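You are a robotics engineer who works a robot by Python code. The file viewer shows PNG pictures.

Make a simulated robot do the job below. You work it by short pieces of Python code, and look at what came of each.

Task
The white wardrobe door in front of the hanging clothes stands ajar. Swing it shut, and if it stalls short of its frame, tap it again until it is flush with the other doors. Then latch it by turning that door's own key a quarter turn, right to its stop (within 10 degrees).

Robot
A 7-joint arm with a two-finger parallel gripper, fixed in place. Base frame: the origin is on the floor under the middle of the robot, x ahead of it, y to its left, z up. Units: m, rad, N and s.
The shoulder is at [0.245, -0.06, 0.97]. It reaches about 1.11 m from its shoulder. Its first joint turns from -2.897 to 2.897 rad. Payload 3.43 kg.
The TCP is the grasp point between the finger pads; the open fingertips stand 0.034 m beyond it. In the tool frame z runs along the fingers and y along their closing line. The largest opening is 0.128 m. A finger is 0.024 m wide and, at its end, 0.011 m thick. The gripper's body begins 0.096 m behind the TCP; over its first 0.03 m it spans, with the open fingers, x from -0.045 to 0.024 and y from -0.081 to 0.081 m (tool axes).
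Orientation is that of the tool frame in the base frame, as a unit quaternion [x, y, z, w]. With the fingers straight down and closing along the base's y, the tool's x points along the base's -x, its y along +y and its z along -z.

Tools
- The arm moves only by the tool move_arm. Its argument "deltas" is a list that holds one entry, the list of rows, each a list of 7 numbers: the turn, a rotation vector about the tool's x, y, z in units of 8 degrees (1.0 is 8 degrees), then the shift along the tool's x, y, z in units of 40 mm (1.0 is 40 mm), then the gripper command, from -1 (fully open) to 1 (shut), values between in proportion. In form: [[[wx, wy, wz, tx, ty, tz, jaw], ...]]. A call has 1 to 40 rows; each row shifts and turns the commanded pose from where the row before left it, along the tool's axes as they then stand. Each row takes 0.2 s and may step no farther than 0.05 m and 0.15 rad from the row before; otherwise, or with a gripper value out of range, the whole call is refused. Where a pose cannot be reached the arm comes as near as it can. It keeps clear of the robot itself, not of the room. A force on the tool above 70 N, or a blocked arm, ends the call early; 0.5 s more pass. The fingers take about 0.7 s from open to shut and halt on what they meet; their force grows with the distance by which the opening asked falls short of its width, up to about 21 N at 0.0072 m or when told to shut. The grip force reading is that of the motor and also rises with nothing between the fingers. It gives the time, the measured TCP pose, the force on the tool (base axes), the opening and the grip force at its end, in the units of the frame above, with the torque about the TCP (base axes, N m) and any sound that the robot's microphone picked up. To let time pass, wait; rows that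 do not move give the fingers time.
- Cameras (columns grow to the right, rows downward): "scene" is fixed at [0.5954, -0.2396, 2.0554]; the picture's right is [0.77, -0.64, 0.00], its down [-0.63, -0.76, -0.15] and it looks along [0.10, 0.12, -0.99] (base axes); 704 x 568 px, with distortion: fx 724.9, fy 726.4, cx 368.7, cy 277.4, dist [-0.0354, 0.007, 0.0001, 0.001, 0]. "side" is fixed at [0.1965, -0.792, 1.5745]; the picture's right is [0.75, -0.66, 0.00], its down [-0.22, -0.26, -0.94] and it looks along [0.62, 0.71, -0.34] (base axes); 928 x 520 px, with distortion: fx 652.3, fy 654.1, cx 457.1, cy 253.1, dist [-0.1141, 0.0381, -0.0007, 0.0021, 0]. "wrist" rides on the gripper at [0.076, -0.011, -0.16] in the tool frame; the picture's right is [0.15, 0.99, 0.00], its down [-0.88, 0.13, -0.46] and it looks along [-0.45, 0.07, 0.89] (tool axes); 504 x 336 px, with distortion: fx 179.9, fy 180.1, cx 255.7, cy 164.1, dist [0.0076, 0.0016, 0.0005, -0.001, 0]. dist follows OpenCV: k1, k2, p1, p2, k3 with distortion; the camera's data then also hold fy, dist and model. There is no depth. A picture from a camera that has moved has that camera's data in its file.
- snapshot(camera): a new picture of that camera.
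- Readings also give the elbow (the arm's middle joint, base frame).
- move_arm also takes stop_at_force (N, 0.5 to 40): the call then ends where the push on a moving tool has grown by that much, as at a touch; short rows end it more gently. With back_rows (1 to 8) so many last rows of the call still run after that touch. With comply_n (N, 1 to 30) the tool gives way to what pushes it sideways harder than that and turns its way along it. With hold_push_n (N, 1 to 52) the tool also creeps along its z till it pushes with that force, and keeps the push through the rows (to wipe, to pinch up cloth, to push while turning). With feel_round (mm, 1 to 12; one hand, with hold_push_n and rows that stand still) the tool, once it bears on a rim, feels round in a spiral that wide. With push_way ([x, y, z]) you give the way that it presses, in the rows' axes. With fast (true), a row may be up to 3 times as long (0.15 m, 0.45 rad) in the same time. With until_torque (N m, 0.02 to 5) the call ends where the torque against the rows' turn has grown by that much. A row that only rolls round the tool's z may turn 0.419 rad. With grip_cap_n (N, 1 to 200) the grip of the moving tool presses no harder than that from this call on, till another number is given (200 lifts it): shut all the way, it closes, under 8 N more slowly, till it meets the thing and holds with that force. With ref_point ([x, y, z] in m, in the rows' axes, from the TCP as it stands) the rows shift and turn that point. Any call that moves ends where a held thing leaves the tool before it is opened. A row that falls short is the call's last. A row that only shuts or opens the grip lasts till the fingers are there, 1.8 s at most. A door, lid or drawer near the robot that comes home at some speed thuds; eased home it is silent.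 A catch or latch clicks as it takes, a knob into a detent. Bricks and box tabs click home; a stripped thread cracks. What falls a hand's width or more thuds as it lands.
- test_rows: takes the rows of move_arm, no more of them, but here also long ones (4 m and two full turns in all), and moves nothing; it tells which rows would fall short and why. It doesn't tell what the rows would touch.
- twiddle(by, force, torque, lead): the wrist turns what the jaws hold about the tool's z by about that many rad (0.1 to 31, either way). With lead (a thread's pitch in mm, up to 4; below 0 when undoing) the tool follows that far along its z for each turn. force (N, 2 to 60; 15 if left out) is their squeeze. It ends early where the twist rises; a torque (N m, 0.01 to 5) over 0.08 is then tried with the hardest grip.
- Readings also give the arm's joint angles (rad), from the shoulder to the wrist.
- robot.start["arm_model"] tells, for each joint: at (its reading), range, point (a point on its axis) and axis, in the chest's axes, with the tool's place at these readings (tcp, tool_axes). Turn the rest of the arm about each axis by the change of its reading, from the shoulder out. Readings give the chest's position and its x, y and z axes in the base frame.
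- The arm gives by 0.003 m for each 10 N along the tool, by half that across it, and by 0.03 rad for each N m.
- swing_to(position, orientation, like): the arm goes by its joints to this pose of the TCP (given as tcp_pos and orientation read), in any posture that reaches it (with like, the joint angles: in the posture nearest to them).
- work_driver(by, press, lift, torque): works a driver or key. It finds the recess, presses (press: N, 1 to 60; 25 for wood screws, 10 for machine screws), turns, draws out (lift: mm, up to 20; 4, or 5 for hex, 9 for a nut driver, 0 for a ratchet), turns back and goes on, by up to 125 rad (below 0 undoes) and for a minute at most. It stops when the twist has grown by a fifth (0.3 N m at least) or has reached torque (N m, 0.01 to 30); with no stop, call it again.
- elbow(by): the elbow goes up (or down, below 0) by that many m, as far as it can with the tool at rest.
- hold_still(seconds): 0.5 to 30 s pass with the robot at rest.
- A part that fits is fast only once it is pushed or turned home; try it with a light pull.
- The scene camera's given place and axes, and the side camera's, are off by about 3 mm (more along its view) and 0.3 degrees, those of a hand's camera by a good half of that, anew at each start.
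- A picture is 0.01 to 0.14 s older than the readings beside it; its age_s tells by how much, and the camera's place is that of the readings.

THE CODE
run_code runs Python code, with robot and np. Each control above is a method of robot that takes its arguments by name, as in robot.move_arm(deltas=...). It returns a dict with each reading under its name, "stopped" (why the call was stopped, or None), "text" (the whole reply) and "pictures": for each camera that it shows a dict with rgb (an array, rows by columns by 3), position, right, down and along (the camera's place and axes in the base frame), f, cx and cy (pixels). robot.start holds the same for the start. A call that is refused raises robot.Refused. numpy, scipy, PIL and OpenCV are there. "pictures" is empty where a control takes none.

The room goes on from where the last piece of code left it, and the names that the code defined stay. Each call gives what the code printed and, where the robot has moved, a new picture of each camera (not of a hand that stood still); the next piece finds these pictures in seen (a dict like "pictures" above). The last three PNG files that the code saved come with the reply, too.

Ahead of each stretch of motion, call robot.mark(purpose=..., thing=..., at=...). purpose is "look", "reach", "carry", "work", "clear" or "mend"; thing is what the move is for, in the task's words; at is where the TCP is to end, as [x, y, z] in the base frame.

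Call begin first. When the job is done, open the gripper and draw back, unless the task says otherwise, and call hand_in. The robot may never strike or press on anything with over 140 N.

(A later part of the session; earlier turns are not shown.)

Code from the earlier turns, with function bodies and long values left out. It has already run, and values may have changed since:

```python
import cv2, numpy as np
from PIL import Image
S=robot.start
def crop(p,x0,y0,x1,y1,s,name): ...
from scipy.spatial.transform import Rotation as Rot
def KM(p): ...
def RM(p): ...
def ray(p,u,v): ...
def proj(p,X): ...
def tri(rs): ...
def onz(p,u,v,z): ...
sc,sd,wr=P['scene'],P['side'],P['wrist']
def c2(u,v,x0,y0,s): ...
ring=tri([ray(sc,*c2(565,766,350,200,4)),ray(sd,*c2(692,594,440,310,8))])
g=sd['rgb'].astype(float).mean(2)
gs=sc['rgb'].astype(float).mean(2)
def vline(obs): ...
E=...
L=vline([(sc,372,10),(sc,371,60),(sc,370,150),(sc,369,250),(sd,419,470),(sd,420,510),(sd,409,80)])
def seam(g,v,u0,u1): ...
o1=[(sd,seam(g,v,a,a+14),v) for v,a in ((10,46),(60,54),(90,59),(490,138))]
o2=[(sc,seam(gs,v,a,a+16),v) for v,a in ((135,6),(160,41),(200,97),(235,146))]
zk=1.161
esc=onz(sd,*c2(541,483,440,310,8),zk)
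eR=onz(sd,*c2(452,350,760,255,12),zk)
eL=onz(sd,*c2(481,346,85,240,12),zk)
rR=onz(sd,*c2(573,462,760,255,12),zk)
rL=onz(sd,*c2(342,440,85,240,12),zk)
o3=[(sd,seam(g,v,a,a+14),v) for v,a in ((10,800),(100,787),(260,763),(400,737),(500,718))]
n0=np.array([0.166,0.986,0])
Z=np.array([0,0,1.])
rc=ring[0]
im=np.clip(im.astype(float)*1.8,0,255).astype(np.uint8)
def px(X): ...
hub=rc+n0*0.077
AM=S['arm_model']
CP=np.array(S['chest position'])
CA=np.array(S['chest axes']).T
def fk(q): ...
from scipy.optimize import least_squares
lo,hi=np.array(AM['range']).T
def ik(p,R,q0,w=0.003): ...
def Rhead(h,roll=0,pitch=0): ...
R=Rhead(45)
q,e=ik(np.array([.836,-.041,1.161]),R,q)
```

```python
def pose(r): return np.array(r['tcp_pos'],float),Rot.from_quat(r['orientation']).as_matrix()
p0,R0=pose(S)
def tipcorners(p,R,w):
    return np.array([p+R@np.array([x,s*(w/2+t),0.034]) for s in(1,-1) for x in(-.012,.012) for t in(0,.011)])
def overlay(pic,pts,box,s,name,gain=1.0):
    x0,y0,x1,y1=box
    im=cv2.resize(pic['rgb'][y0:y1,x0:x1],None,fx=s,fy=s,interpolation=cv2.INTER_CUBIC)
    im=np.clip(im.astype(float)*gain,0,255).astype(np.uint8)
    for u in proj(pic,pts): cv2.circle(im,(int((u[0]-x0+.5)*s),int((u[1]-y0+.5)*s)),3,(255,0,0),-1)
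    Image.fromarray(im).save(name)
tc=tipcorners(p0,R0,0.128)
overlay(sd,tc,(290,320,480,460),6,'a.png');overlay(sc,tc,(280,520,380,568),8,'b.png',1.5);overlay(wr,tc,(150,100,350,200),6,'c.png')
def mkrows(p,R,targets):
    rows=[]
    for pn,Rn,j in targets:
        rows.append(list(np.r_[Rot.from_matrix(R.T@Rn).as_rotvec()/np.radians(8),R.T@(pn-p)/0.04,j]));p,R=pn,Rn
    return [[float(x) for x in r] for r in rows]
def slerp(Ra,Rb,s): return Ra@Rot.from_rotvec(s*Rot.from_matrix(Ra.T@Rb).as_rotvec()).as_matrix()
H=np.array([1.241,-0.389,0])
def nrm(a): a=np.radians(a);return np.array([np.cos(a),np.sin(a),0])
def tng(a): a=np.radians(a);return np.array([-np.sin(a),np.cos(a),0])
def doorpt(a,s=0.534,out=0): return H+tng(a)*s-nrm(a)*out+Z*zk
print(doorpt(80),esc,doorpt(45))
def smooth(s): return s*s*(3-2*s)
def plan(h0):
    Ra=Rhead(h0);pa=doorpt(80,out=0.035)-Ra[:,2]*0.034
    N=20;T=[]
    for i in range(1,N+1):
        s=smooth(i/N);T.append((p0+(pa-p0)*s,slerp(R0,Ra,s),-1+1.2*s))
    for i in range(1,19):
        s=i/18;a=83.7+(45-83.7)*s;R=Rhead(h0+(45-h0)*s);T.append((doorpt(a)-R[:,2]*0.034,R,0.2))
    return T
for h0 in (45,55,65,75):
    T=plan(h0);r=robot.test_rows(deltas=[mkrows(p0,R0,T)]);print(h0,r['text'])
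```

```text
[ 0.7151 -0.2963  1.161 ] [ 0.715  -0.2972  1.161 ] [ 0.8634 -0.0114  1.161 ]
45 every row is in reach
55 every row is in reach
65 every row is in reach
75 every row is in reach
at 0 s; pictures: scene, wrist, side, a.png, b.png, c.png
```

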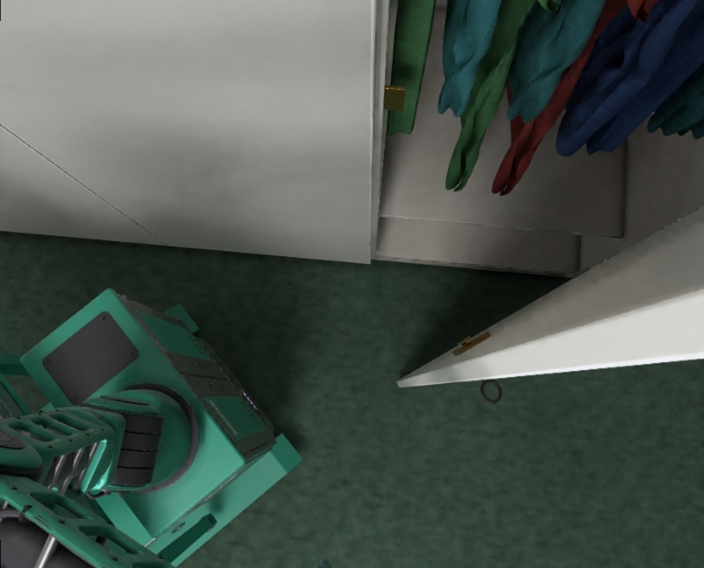

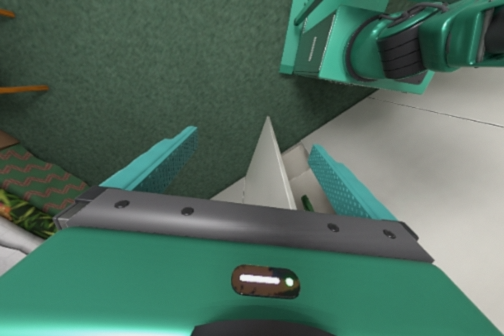

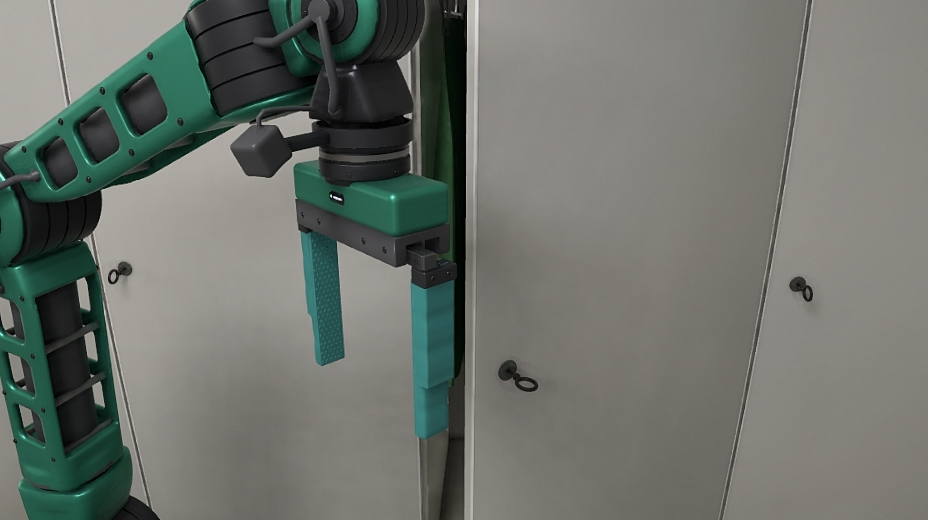

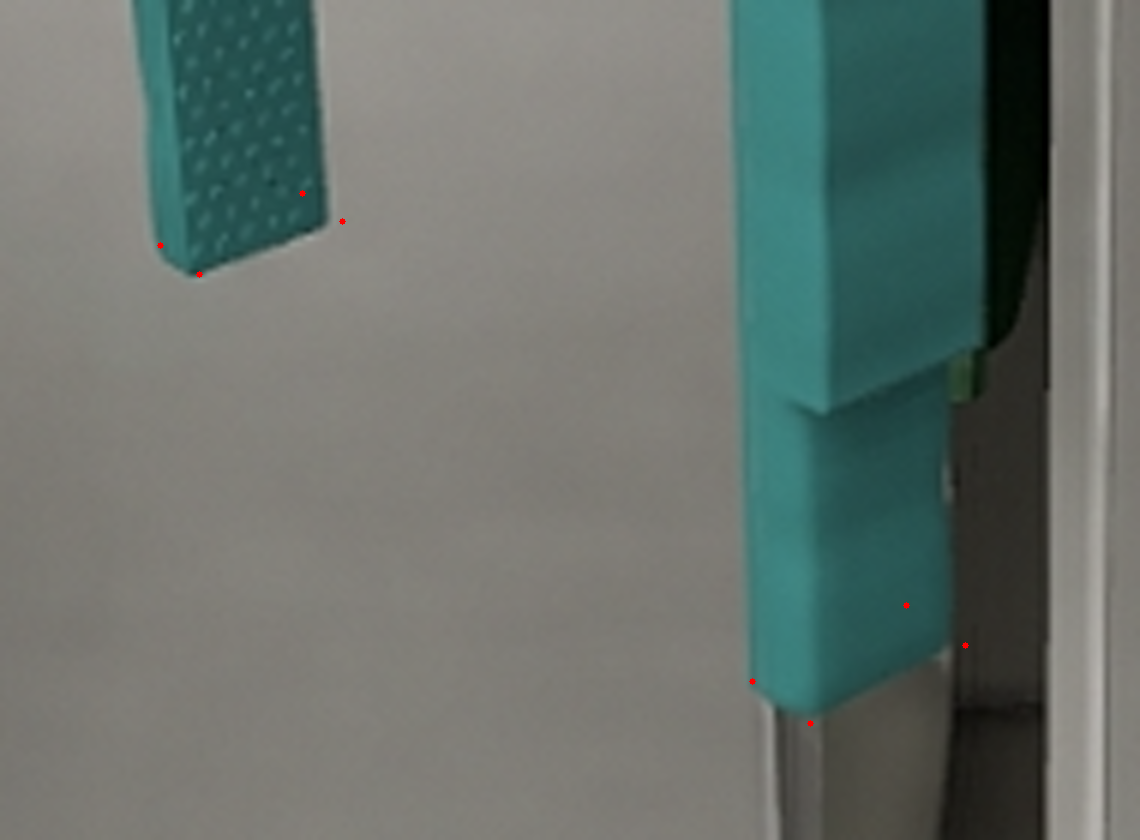

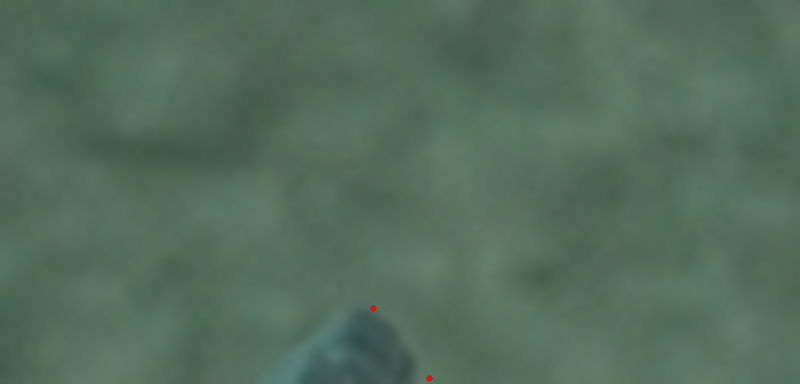

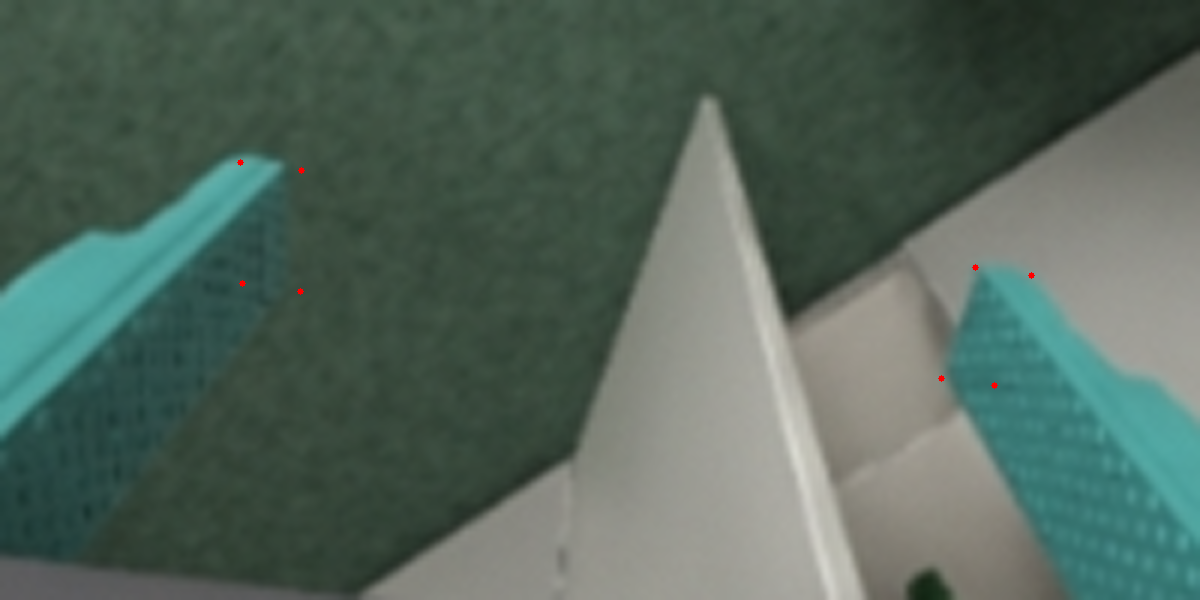

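```python
off=p0-fk(AM['at'])[0]
for h0 in (55,70):
    T=plan(h0);q=np.array(AM['at']);print('h0',h0)
    for i,(p,R,j) in enumerate(T):
        q,e=ik(p-off,R,q)
        if i%3==1: print(i,q.round(2),round(e,4),fk(q)[2][3].round(2))
    pk=T[-1][0]-nrm(45)*0.012
    T2=T[:20]+T[21::2]
    for sg in(-1,1):
        T3=T2+[(pk,Rhead(45,sg*a),1) for a in (0,20,40,60,80,100)]
        print(sg,robot.test_rows(deltas=[mkrows(p0,R0,T3)])['text'])
```

```text
h0 55
1 [ 0.85 -0.02 -0.23  1.29  0.09  1.9  -1.15] 0.0 [ 0.26 -0.09  1.43]
4 [ 1.7   0.08  0.72  1.28  0.38  1.98 -1.26] 0.0015 [ 0.26 -0.13  1.42]
7 [ 1.99  0.34  1.34  1.3   0.58  1.97 -1.03] 0.0 [ 0.22 -0.22  1.4 ]
10 [ 1.89  0.66  1.62  1.33  1.12  1.84 -1.1 ] 0.0 [ 0.2  -0.34  1.33]
13 [ 1.7   1.33  2.35  1.44  1.39  1.23 -0.62] 0.0001 [ 0.22 -0.5   1.1 ]
16 [ 1.6   1.66  2.54  1.62  1.2   0.97 -0.25] 0.0 [ 0.25 -0.52  0.96]
19 [ 1.59  1.76  2.54  1.69  1.09  0.9  -0.14] 0.0 [ 0.26 -0.51  0.92]
22 [1.57 1.8  2.54 1.88 0.96 0.76 0.04] 0.0 [ 0.27 -0.51  0.9 ]
25 [1.52 1.81 2.54 2.02 0.89 0.6  0.16] 0.0 [ 0.29 -0.51  0.89]
28 [1.45 1.81 2.52 2.12 0.85 0.43 0.24] 0.0 [ 0.32 -0.5   0.9 ]
31 [1.36 1.78 2.49 2.18 0.83 0.26 0.29] 0.0 [ 0.36 -0.5   0.91]
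34 [1.26 1.73 2.44 2.2  0.81 0.09 0.32] 0.0 [ 0.41 -0.48  0.93]
37 [ 1.15  1.69  2.39  2.17  0.79 -0.05  0.31] 0.0 [ 0.46 -0.46  0.94]
-1 every row is in reach
1 every row is in reach
h0 70
1 [ 0.85 -0.02 -0.22  1.29  0.07  1.9  -1.14] 0.0 [ 0.26 -0.09  1.43]
4 [ 1.98  0.12  1.06  1.27  0.2   1.98 -1.06] 0.0019 [ 0.25 -0.14  1.42]
7 [ 2.01  0.5   1.52  1.28  0.1   1.98 -0.46] 0.0 [ 0.19 -0.28  1.37]
10 [ 1.88  0.8   1.7   1.33  0.4   1.85 -0.38] 0.0 [ 0.19 -0.38  1.29]
13 [ 1.76  1.16  1.94  1.41  0.63  1.62 -0.27] 0.0 [ 0.2  -0.47  1.16]
16 [ 1.67  1.45  2.11  1.48  0.69  1.41 -0.14] 0.0 [ 0.24 -0.51  1.04]
19 [ 1.63  1.56  2.17  1.51  0.69  1.33 -0.09] 0.0 [ 0.25 -0.52  1.  ]
22 [1.61 1.66 2.27 1.73 0.68 1.07 0.03] 0.0 [ 0.26 -0.52  0.96]
25 [1.58 1.7  2.32 1.9  0.65 0.84 0.14] 0.0 [ 0.27 -0.52  0.94]
28 [1.53 1.71 2.33 2.03 0.62 0.62 0.22] 0.0 [ 0.29 -0.51  0.94]
31 [1.46 1.68 2.31 2.12 0.6  0.4  0.28] 0.0 [ 0.33 -0.51  0.95]
34 [1.37 1.64 2.28 2.17 0.59 0.18 0.33] 0.0 [ 0.37 -0.5   0.97]
37 [ 1.25  1.58  2.24  2.18  0.59 -0.03  0.35] 0.0 [ 0.42 -0.48  0.99]
-1 every row is in reach
1 every row is in reach
at 0 s; pictures: scene, wrist, side
```

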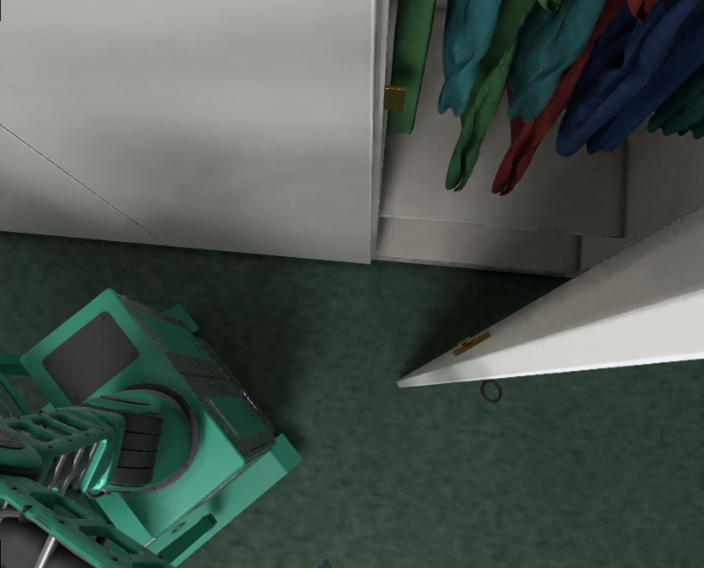

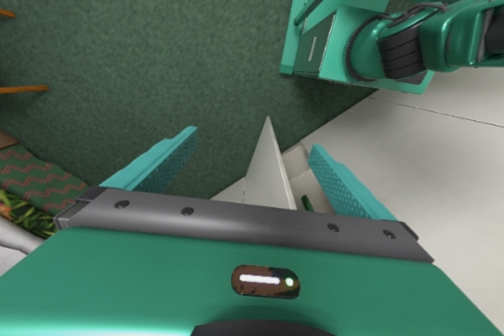

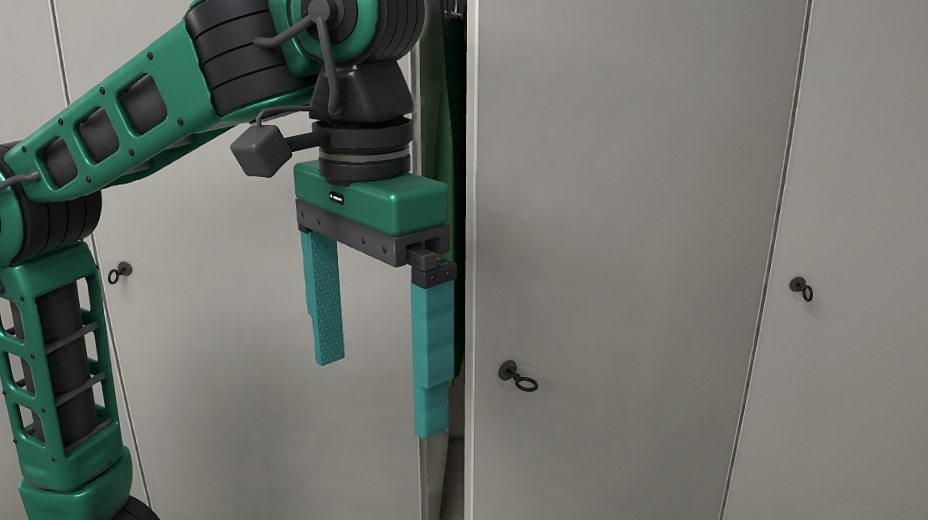

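```python
h0=65
Ra=Rhead(h0);tip_a=doorpt(80.2,out=0.07);pa=tip_a-Ra[:,2]*0.034
qs=np.array(AM['at'])
qg,e=ik(pa-off,Ra,np.array([1.6,1.1,1.5,1.5,0.2,1.3,0.2]));print(qg,e,fk(qg)[2][3])
def handpts(p,R,w):
    pts=[[x,s*(w/2+t),z] for s in(1,-1) for x in(-.012,.012) for t in(0,.015) for z in(0.034,-0.03)]
    pts+=[[x,y,z] for x in(-.045,.03) for y in(-.085,.085) for z in(-.096,-.16)]+[[.1,-.011,-.16],[.1,-.011,-.13]]
    return p+np.array(pts)@R.T
N=22;T=[]
pe,Re,_=fk(qg);ps,Rs,_=fk(qs)
for i in range(1,N+1):
    s=smooth(i/N);p,R,_=fk(qs+(qg-qs)*s)
    p=p+(p0-ps)*(1-s)+(pa-pe)*s
    U,_,Vt=np.linalg.svd(R);R=U@Vt
    R=Rot.from_rotvec((1-s)*Rot.from_matrix(R0@Rs.T).as_rotvec()+s*Rot.from_matrix(Ra@Re.T).as_rotvec()).as_matrix()@R
    j=-1+1.15*s;T.append((p,R,j))
    hp=handpts(p,R,0.064*(1-j));d=(esc-hp)@nrm(80)
    print(i,p.round(3),R[:,2].round(2),R[:,1].round(2),'clear',d.min().round(3))
rows=mkrows(p0,R0,T);a=np.array(rows);print(np.linalg.norm(a[:,:3],axis=1).max()*np.radians(8),np.linalg.norm(a[:,3:6],axis=1).max()*.04)
```

```text
[1.749  1.4868 1.944  1.528  0.0779 1.3422 0.3057] 1.9609224021653494e-05 [ 0.2024 -0.5121  1.0221]
1 [ 0.449 -0.417  1.327] [-0.01  0.01 -1.  ] [0.   1.   0.01] clear 0.073
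2 [ 0.464 -0.421  1.315] [-0.02  0.02 -1.  ] [0.   1.   0.02] clear 0.076
3 [ 0.487 -0.428  1.295] [-0.04  0.05 -1.  ] [0.01 1.   0.05] clear 0.08
4 [ 0.516 -0.435  1.267] [-0.07  0.08 -0.99] [0.02 1.   0.08] clear 0.086
5 [ 0.547 -0.441  1.231] [-0.09  0.13 -0.99] [0.03 0.99 0.13] clear 0.091
6 [ 0.58  -0.444  1.189] [-0.12  0.19 -0.98] [0.05 0.98 0.18] clear 0.09
7 [ 0.612 -0.444  1.143] [-0.13  0.26 -0.96] [0.07 0.97 0.25] clear 0.085
8 [ 0.642 -0.437  1.096] [-0.14  0.34 -0.93] [0.09 0.94 0.33] clear 0.074
9 [ 0.669 -0.425  1.053] [-0.13  0.42 -0.9 ] [0.11 0.91 0.41] clear 0.059
10 [ 0.693 -0.408  1.017] [-0.11  0.51 -0.85] [0.13 0.86 0.5 ] clear 0.04
11 [ 0.713 -0.388  0.993] [-0.07  0.6  -0.79] [0.16 0.79 0.59] clear 0.02
12 [ 0.73  -0.369  0.981] [-0.03  0.69 -0.72] [0.17 0.72 0.68] clear 0.001
13 [ 0.744 -0.352  0.983] [ 0.03  0.76 -0.64] [0.18 0.63 0.76] clear -0.013
14 [ 0.752 -0.342  0.996] [ 0.1   0.83 -0.55] [0.18 0.53 0.83] clear -0.02
15 [ 0.755 -0.339  1.018] [ 0.16  0.87 -0.46] [0.17 0.43 0.89] clear -0.02
16 [ 0.752 -0.342  1.046] [ 0.23  0.9  -0.36] [0.14 0.33 0.93] clear -0.012
17 [ 0.743 -0.351  1.076] [ 0.29  0.92 -0.26] [0.12 0.24 0.96] clear 0.002
18 [ 0.73  -0.363  1.104] [ 0.33  0.93 -0.18] [0.08 0.16 0.98] clear 0.019
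19 [ 0.716 -0.376  1.128] [ 0.37  0.92 -0.11] [0.05 0.09 0.99] clear 0.038
20 [ 0.702 -0.387  1.146] [ 0.4   0.91 -0.05] [0.02 0.04 1.  ] clear 0.053
21 [ 0.692 -0.395  1.157] [ 0.42  0.91 -0.01] [0.01 0.01 1.  ] clear 0.064
22 [ 0.689 -0.398  1.161] [0.42 0.91 0.  ] [ 0. -0.  1.] clear 0.068
0.12778199552946465 0.056061662792902166
at 0 s; pictures: none, as the robot has not moved
```

```python
def reach(pw,bul,N=22):
    T=[]
    for i in range(1,N+1):
        s=smooth(i/N);sr=smooth((i/N)**pw)
        R=slerp(R0,Ra,sr)
        R=Rot.from_rotvec([0,-bul*np.sin(np.pi*s)*(1-s),0]).as_matrix()@R
        T.append((p0+(pa-p0)*s,R,-1+1.15*s))
    return T
for pw,bul in ((1.3,0),(1.15,0.3),(1.3,0.3)):
    T=reach(pw,bul);q=qs.copy();Q=[q];cl=[]
    for p,R,j in T:
        q,e=ik(p-off,R,q);Q.append(q);cl.append(((esc-handpts(p,R,0.064*(1-j)))@nrm(80)).min())
    Q=np.array(Q);rows=mkrows(p0,R0,T);a=np.array(rows)
    print(pw,bul,'maxdq',np.abs(np.diff(Q,axis=0)).max(0).round(2),'j6',Q[:,5].max().round(2),'end',Q[-1].round(2),'clear',np.min(cl).round(3),(np.linalg.norm(a[:,:3],axis=1).max()*np.radians(8)).round(3),'total',np.abs(np.diff(Q,axis=0)).sum().round(2))
```

```text
1.3 0 maxdq [0.39 0.09 0.49 0.03 0.16 0.04 0.13] j6 1.98 end [ 1.52  1.1   1.56  1.09  1.44  1.98 -1.25] clear 0.061 0.123 total 6.94
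1.15 0.3 maxdq [0.63 0.09 0.71 0.03 0.19 0.05 0.16] j6 1.98 end [ 1.52  1.1   1.56  1.09  1.44  1.98 -1.25] clear 0.064 0.114 total 7.29
1.3 0.3 maxdq [0.4  0.09 0.46 0.03 0.2  0.05 0.16] j6 1.98 end [ 1.52  1.1   1.56  1.09  1.44  1.98 -1.25] clear 0.062 0.12 total 7.38
at 0 s; pictures: none, as the robot has not moved
```

```python
import time
AX=np.array(AM['axis']);AX/=np.linalg.norm(AX,axis=1)[:,None];PT=np.array(AM['point']);AT=np.array(AM['at'])
TA=np.array(AM['tool_axes']).T;U,_,Vt=np.linalg.svd(TA);TA=U@Vt
U,_,Vt=np.linalg.svd(CA);CAo=U@Vt
def fkb(Q):
    n=len(Q);R=np.tile(np.eye(3),(n,1,1));t=np.zeros((n,3))
    for i in range(7):
        Ri=Rot.from_rotvec((Q[:,i]-AT[i])[:,None]*AX[i]).as_matrix()
        t=np.einsum('nij,nj->ni',R,PT[i]-Ri@PT[i])+t;R=R@Ri
    return CP+(R@np.array(AM['tcp'])+t)@CAo.T+off,CAo@R@TA
HP=handpts(np.zeros(3),np.eye(3),0.09)
M=10
def cost(x):
    Q=np.vstack([qs,x.reshape(M,7)]);p,R=fkb(Q)
    hp=p[:,None,:]+np.einsum('nij,kj->nki',R,HP);cl=((esc-hp)@nrm(80)).min(1)
    dR=Rot.from_matrix(np.transpose(R[:-1],(0,2,1))@R[1:]).as_rotvec()
    return np.r_[np.diff(Q,axis=0).ravel(),10*np.diff(p,axis=0).ravel(),1.5*dR.ravel(),100*(p[-1]-pa),30*Rot.from_matrix(R[-1]@Ra.T).as_rotvec(),
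      40*np.clip(0.062-cl,0,None),10*np.clip(Q-(hi-0.13),0,None).ravel(),10*np.clip(lo+0.13-Q,0,None).ravel()]
t=time.time()
x0=np.array([qs+(qg-qs)*(i+1)/M for i in range(M)]).ravel()
r=least_squares(cost,x0,max_nfev=60);Qo=np.vstack([qs,r.x.reshape(M,7)]);print(time.time()-t)
p,R=fkb(Qo)
for i in range(M+1): print(Qo[i].round(2),p[i].round(3),R[i][:,2].round(2))
```

```text
0.5138356685638428
[ 0.86 -0.04 -0.23  1.3   0.01  1.87 -1.1 ] [ 0.444 -0.415  1.331] [ 0.01 -0.   -1.  ]
[ 1.07  0.01  0.04  1.3   0.07  1.88 -1.04] [ 0.475 -0.417  1.309] [-0.01  0.06 -1.  ]
[ 1.26  0.07  0.31  1.3   0.12  1.88 -0.96] [ 0.507 -0.419  1.286] [-0.01  0.12 -0.99]
[ 1.45  0.15  0.59  1.29  0.17  1.88 -0.87] [ 0.537 -0.421  1.264] [ 0.01  0.2  -0.98]
[ 1.61  0.26  0.87  1.28  0.22  1.88 -0.75] [ 0.565 -0.421  1.244] [ 0.05  0.31 -0.95]
[ 1.71  0.42  1.14  1.26  0.27  1.88 -0.61] [ 0.59  -0.419  1.226] [ 0.11  0.46 -0.88]
[ 1.77  0.61  1.38  1.27  0.31  1.84 -0.45] [ 0.611 -0.416  1.211] [ 0.18  0.61 -0.77]
[ 1.8   0.83  1.59  1.31  0.35  1.76 -0.3 ] [ 0.632 -0.412  1.197] [ 0.26  0.74 -0.62]
[ 1.79  1.06  1.77  1.36  0.37  1.64 -0.15] [ 0.651 -0.408  1.184] [ 0.33  0.84 -0.44]
[ 1.76  1.29  1.92  1.43  0.39  1.5  -0.02] [ 0.67  -0.403  1.172] [ 0.38  0.9  -0.23]
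[1.72 1.52 2.05 1.51 0.39 1.34 0.1 ] [ 0.688 -0.398  1.161] [ 0.42  0.91 -0.  ]
at 0 s; pictures: none, as the robot has not moved
```

```python
from scipy.interpolate import CubicSpline
cs=CubicSpline(np.linspace(0,1,M+1),Qo)
def ease(u,a=0.25,b=0.25):
    v=1/(1-a/2-b/2)
    if u<a: return v*u*u/(2*a)
    if u>1-b: return 1-v*(1-u)**2/(2*b)
    return v*(u-a/2)
N=20;ss=np.array([ease(i/N) for i in range(1,N+1)])
p,R=fkb(np.vstack([qs,cs(ss)]));TR=[]
for i,s in enumerate(ss):
    Rc=Rot.from_rotvec((1-s)*Rot.from_matrix(R0@R[0].T).as_rotvec()+s*Rot.from_matrix(Ra@R[-1].T).as_rotvec()).as_matrix()
    TR.append((p[i+1]+(p0-p[0])*(1-s)+(pa-p[-1])*s,Rc@R[i+1],-1+1.15*s))
rowsR=mkrows(p0,R0,TR);a=np.array(rowsR);print(np.linalg.norm(a[:,:3],axis=1).max()*np.radians(8),np.linalg.norm(a[:,3:6],axis=1).max()*.04)
T=list(TR)
for i in range(0,11):
    s=i/10;an=80+(45-80)*s;Rr=Rhead(h0+(45-h0)*s);T.append((doorpt(an)-Rr[:,2]*0.034,Rr,0.15))
T+=[(T[-1][0]-nrm(45)*0.012,Rhead(45,-an),1) for an in (0,20,40,60,80,100)]
r=robot.test_rows(deltas=[mkrows(p0,R0,T)]);print({k:v for k,v in r.items() if k!='pictures'})
```

```text
0.15006661092466636 0.025413482293846983
{'stopped': None, 'text': 'every row is in reach', 'every row is in reach': ''}
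at 0 s; pictures: scene, wrist, side
```

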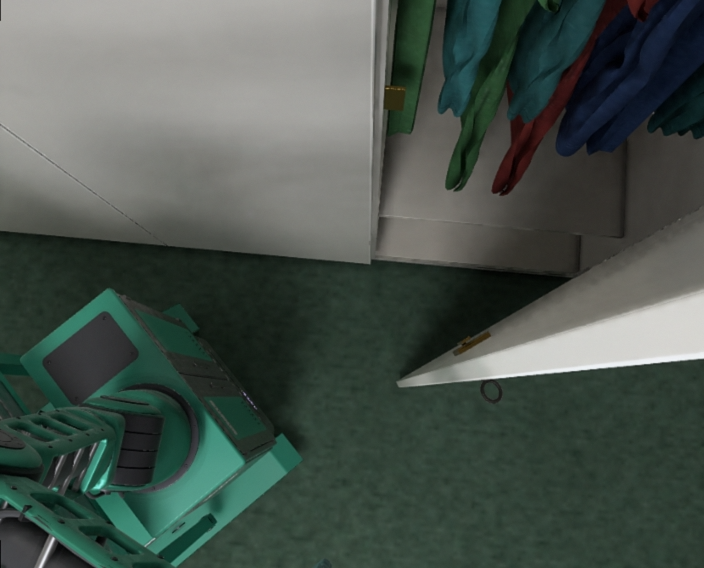

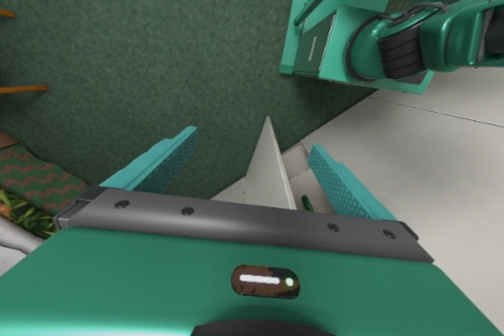

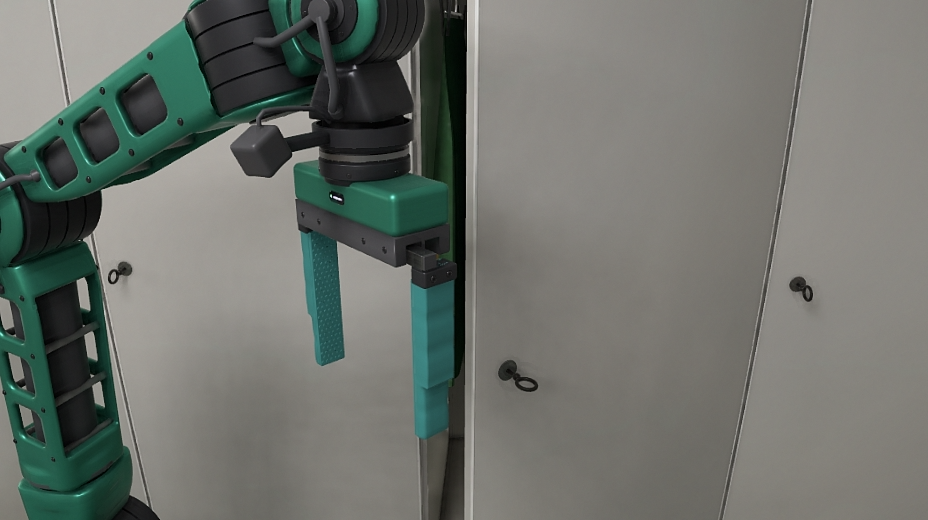

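```python
N=22;ss=np.array([ease(i/N) for i in range(1,N+1)])
p,R=fkb(np.vstack([qs,cs(ss)]));TR=[]
for i,s in enumerate(ss):
    Rc=Rot.from_rotvec((1-s)*Rot.from_matrix(R0@R[0].T).as_rotvec()+s*Rot.from_matrix(Ra@R[-1].T).as_rotvec()).as_matrix()
    TR.append((p[i+1]+(p0-p[0])*(1-s)+(pa-p[-1])*s,Rc@R[i+1],-1+1.15*s))
robot.mark(purpose='reach',thing='white wardrobe door',at=[float(x) for x in pa])
r1=robot.move_arm(deltas=[mkrows(p0,R0,TR)]);print(r1['text']);print(pa,Rot.from_matrix(Ra).as_quat())
```

```text
clock: 5.8
tcp_pos: [0.6884, -0.3975, 1.1636]
orientation: [0.15, 0.692, 0.69, 0.152]
wrist_force: [-0.1, 0.1, -0.4]
wrist_torque: [0.0, 0.01, 0.0]
width: 0.0552
gripper_force: 0.1
joint angles: [1.531, 1.593, 2.424, 1.339, 1.363, 1.203, -0.574]
elbow: [0.2885, -0.5162, 0.9901]
joints allow a turn about the tool's z of: [3.665, -4.189]
chest position: [0.258, 0.0004, 0.9653]
chest axes: [[0.9999, 0.0002, -0.0137], [-0.0002, 1.0, 0.0001], [0.0137, -0.0001, 0.9999]]
[ 0.6885 -0.3979  1.161 ] [0.153  0.6903 0.6903 0.153 ]
at 6 s; pictures: scene, wrist, side
```

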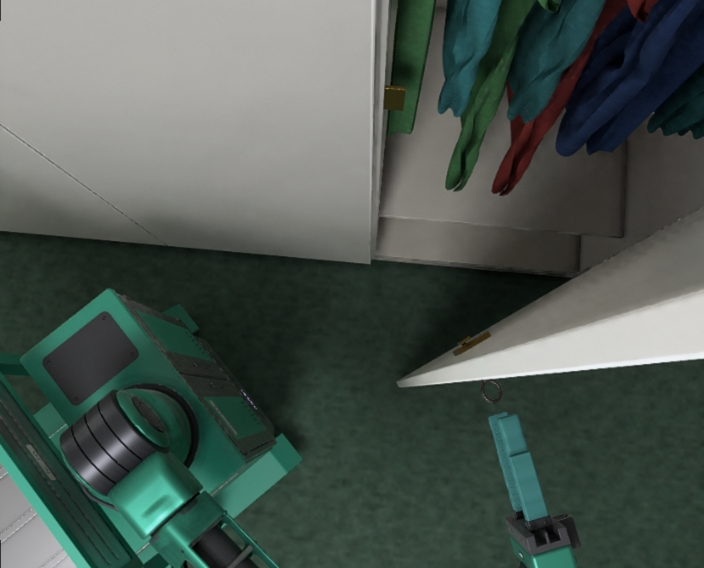

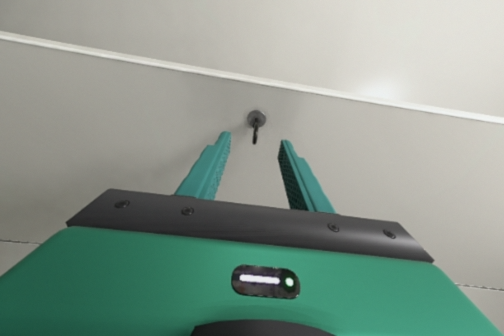

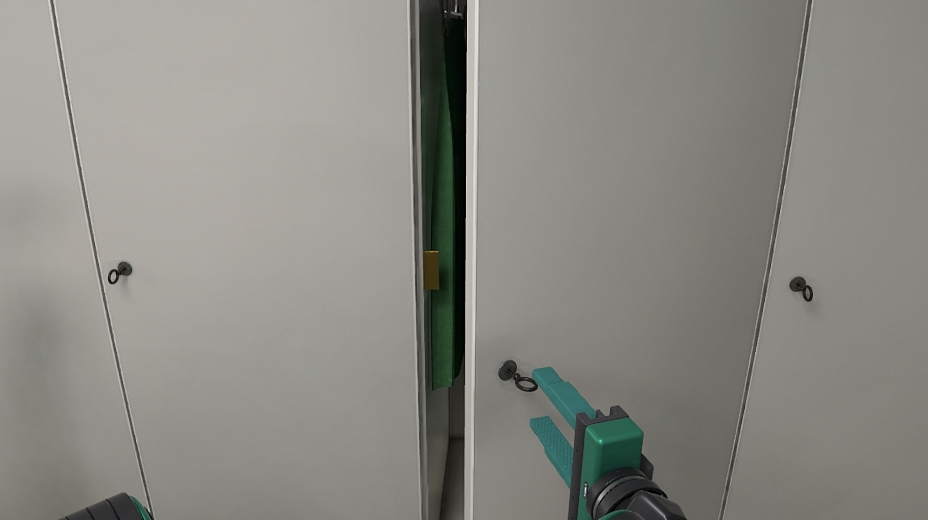

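```python
w1=seen['wrist'];s1=seen['side'];c1=seen['scene']
overlay(w1,np.array([esc,ring[0]]),(215,95,300,165),12,'a.png')
overlay(s1,np.array([esc]),(400,230,480,310),10,'b.png')
print('keeper',tri([ray(sc,*c2(525,375,340,40,8)),ray(s1,439,251)]),tri([ray(sc,*c2(508,565,340,40,8)),ray(s1,439,289)]))
p1,R1=pose(r1)
T=[]
for i in range(0,21):
    s=i/20;an=80+(45-80)*s;Rr=Rhead(h0+(45-h0)*s);T.append((doorpt(an)-Rr[:,2]*0.034,Rr,0.15))
T+=[(T[-1][0]-nrm(45)*0.012,Rhead(45,-an),1) for an in (0,20,40,60,80,100)]
print(robot.test_rows(deltas=[mkrows(p1,R1,T)])['text'])
q=np.array(r1['joint angles']);print(fk(q)[0]-p1)
for i,(p,R,j) in enumerate(T):
    q,e=ik(p-off,R,q)
    if i%4==0: print(i,q.round(2),round(e,4),fk(q)[2][3].round(2))
```

```text
keeper (array([0.8704, 0.0195, 1.1966]), [np.float64(0.001118744699580742), np.float64(0.0011187446995806357)]) (array([0.8679, 0.0167, 1.1276]), [np.float64(0.0017222387923531567), np.float64(0.0017222387923530491)])
every row is in reach
[-0.0166  0.0007  0.0083]
0 [ 1.49  1.73  2.54  1.61  1.17  1.01 -0.24] 0.0001 [ 0.31 -0.51  0.93]
4 [1.48 1.79 2.54 1.85 0.98 0.82 0.01] 0.0 [ 0.31 -0.51  0.9 ]
8 [1.42 1.81 2.54 2.01 0.9  0.6  0.14] 0.0 [ 0.33 -0.5   0.89]
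12 [1.35 1.8  2.52 2.11 0.86 0.38 0.23] 0.0 [ 0.37 -0.49  0.9 ]
16 [1.25 1.76 2.47 2.17 0.84 0.15 0.28] 0.0 [ 0.41 -0.48  0.92]
20 [ 1.14  1.71  2.41  2.17  0.82 -0.05  0.31] 0.0 [ 0.46 -0.46  0.94]
24 [ 1.2   1.67  2.36  2.19  0.75 -0.02 -0.72] 0.0 [ 0.44 -0.47  0.95]
at 6 s; pictures: scene, wrist, side, a.png, b.png
```

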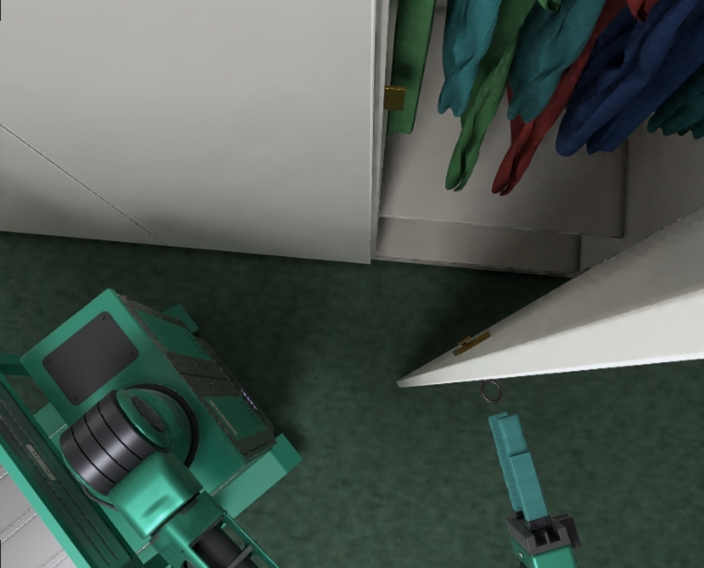

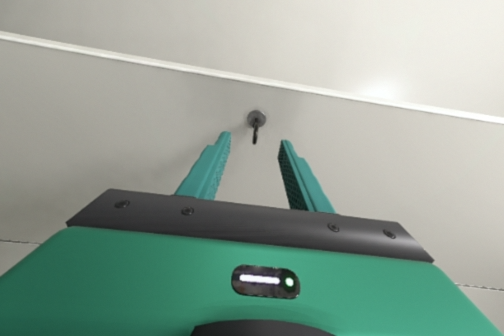

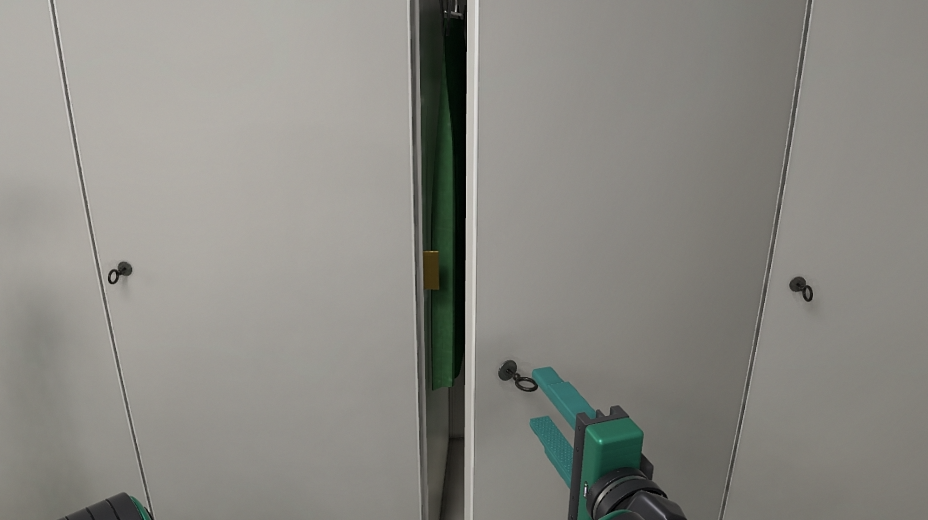

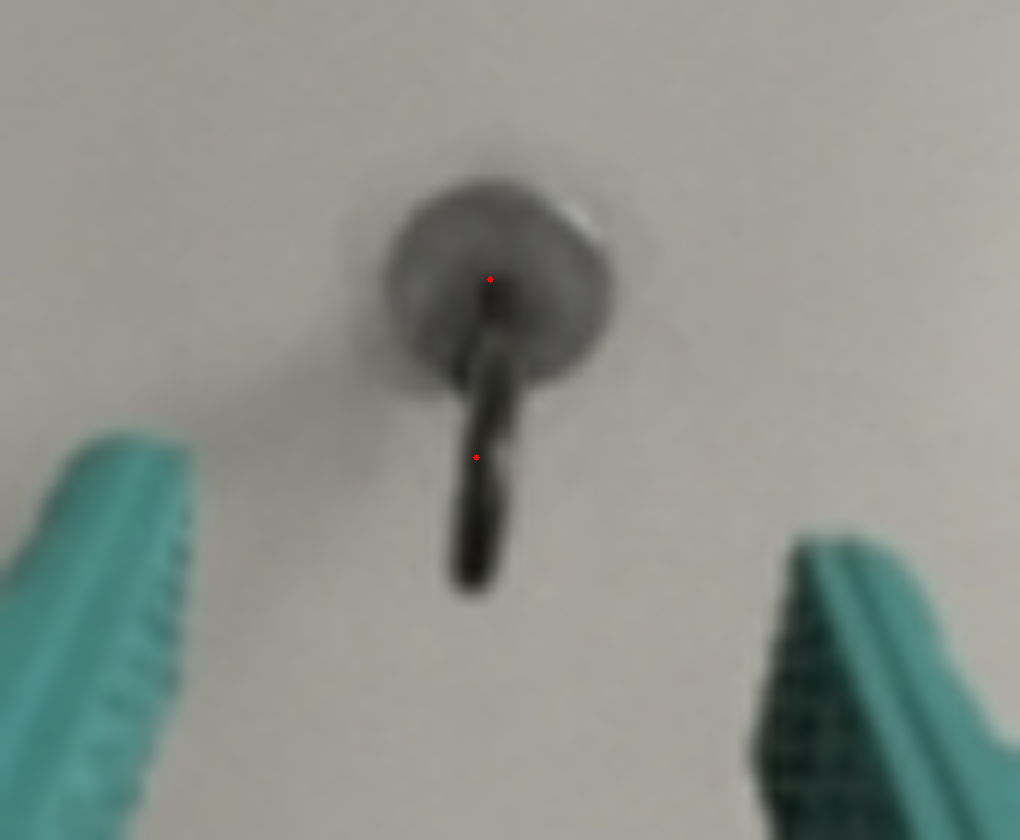

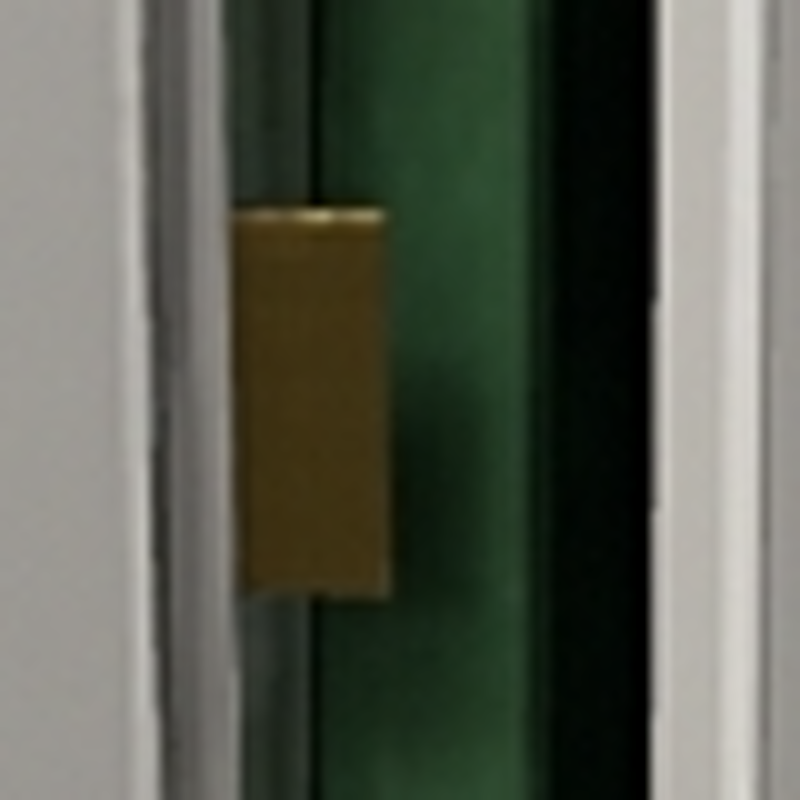

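```python
def swingpose(an):
    s=np.clip((80-an)/(80-47),0,1);Rr=Rhead(h0+(45-h0)*s)
    return doorpt(an)-Rr[:,2]*0.034,Rr
T=[]
# approach: 7 cm along the door normal, slowing for the touch
for out in (0.060,0.042,0.024,0.010,0.0):
    T.append((doorpt(80.2,out=out)-Ra[:,2]*0.034,Ra,0.15))
steps=np.array([10,14,18,22,24,24,24,24,24,24,22,20,17,14,11,8],float);steps*= (80.2-48.2)/steps.sum()
for an in 80.2-np.cumsum(steps):
    T.append((*swingpose(an),0.15))
pend=swingpose(45)[0]
robot.mark(purpose='work',thing='white wardrobe door',at=[float(x) for x in pend])
r2=robot.move_arm(deltas=[mkrows(pa,Ra,T)]);print(r2['text']);print('cmd',T[-1][0])
if r2['stopped'] is None and np.linalg.norm(r2['wrist_force'])<12:
    T2=[(*swingpose(an),0.15) for an in np.linspace(48.2,44.0,9)[1:]]
    r3=robot.move_arm(deltas=[mkrows(T[-1][0],T[-1][1],T2)],stop_at_force=10);print(r3['text']);print('cmd',T2[-1][0],pend)
```

```text
clock: 11.1
tcp_pos: [0.8187, -0.0583, 1.163]
orientation: [0.266, 0.656, 0.654, 0.267]
wrist_force: [0.5, -0.5, 0.1]
wrist_torque: [0.01, 0.01, -0.02]
width: 0.0552
gripper_force: 0.1
joint angles: [1.363, 1.532, 2.189, 2.187, 0.475, 0.052, 0.365]
elbow: [0.37, -0.4964, 1.0096]
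joints allow a turn about the tool's z of: [2.618, -3.491]
chest position: [0.258, 0.0004, 0.9653]
chest axes: [[0.9999, 0.0001, -0.0137], [-0.0001, 1.0, 0.0001], [0.0137, -0.0001, 0.9999]]
cmd [ 0.8192 -0.0574  1.161 ]
clock: 13.4
tcp_pos: [0.8431, -0.0332, 1.1629]
orientation: [0.268, 0.654, 0.653, 0.27]
wrist_force: [-2.4, -2.9, -0.3]
wrist_torque: [0.06, -0.06, -0.04]
width: 0.0547
gripper_force: 0.0
joint angles: [1.292, 1.51, 2.166, 2.166, 0.475, -0.016, 0.361]
elbow: [0.4049, -0.4867, 1.0208]
joints allow a turn about the tool's z of: [2.793, -3.491]
chest position: [0.2579, 0.0004, 0.9653]
chest axes: [[0.9999, 0.0001, -0.0136], [-0.0001, 1.0, 0.0002], [0.0136, -0.0002, 0.9999]]
heard: click
stopped in row 8: the force on the tool changed by as much as was asked; the commanded pose now lies on the row's line, as far along as the tool got
cmd [ 0.846  -0.0289  1.161 ] [ 0.8394 -0.0354  1.161 ]
at 13 s; pictures: scene, wrist, side
```

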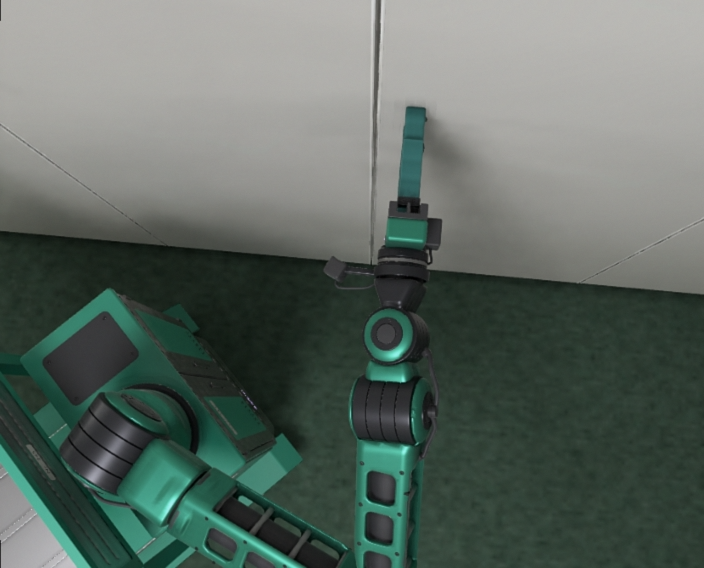

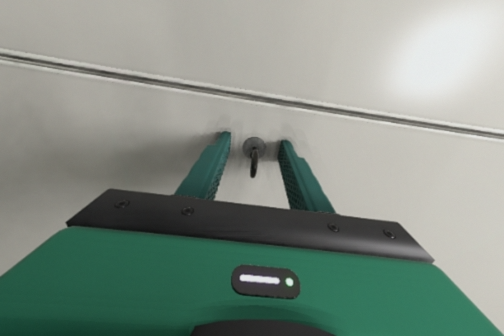

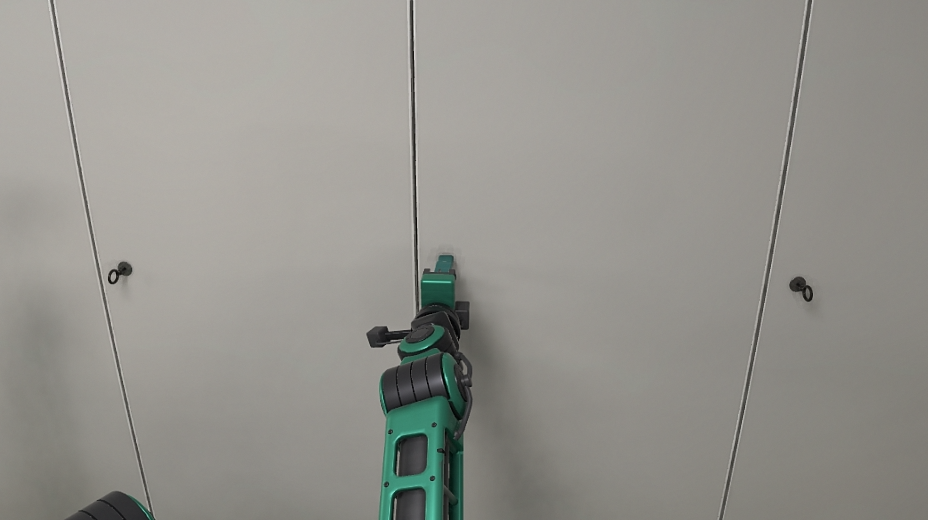

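```python
w3=seen['wrist'];s3=seen['side'];c3=seen['scene']
p3,R3=pose(r3)
def bottom(pic,us):
    g=pic['rgb'].astype(float).mean(2);out=[]
    for u in us:
        v0=int(231+u*(294-231)/704);col=g[v0-6:v0+8,u-1:u+2].mean(1)
        hi_,lo_=col[:3].mean(),col[-3:].mean()
        v=v0-6-0.5+np.clip((col-lo_)/(hi_-lo_),0,1).sum();out.append(onz(pic,u,v,0.03))
    return np.array(out)
def flush(pic,mid):
    o=bottom(pic,list(range(10,320,15))+list(range(600,700,10)));m=bottom(pic,mid)
    c=np.polyfit(o@tng(45),o@nrm(45),1);print('line',c,'heading',45-np.degrees(c[0]),'rms',np.std(o@nrm(45)-np.polyval(c,o@tng(45))))
    print('door residual mm',((m@nrm(45)-np.polyval(c,m@tng(45)))*1000).round(1))
flush(c3,range(440,575,12))
tip=p3+R3[:,2]*0.034;print('tip',tip,tip[:2].sum())
kc=doorpt(45,out=-0.002)
overlay(w3,np.array([tip,tip-R3[:,2]*0.042]),(215,120,300,190),12,'a.png')
crop(c3,350,70,460,160,10,'b.png')
crop(w3,150,60,350,130,7,'c.png')
```

```text
line [0.0031 0.6069] heading 44.82097731241276 rms 0.00024065777407857473
door residual mm [-0.3  0.2  0.3 -0.5 -0.7 -0.3 -0.2 -0.6  0.2 -0.2 -0.3 -0.2]
tip [ 0.867  -0.0091  1.1629] 0.857982791292778
at 13 s; pictures: a.png, b.png, c.png
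```

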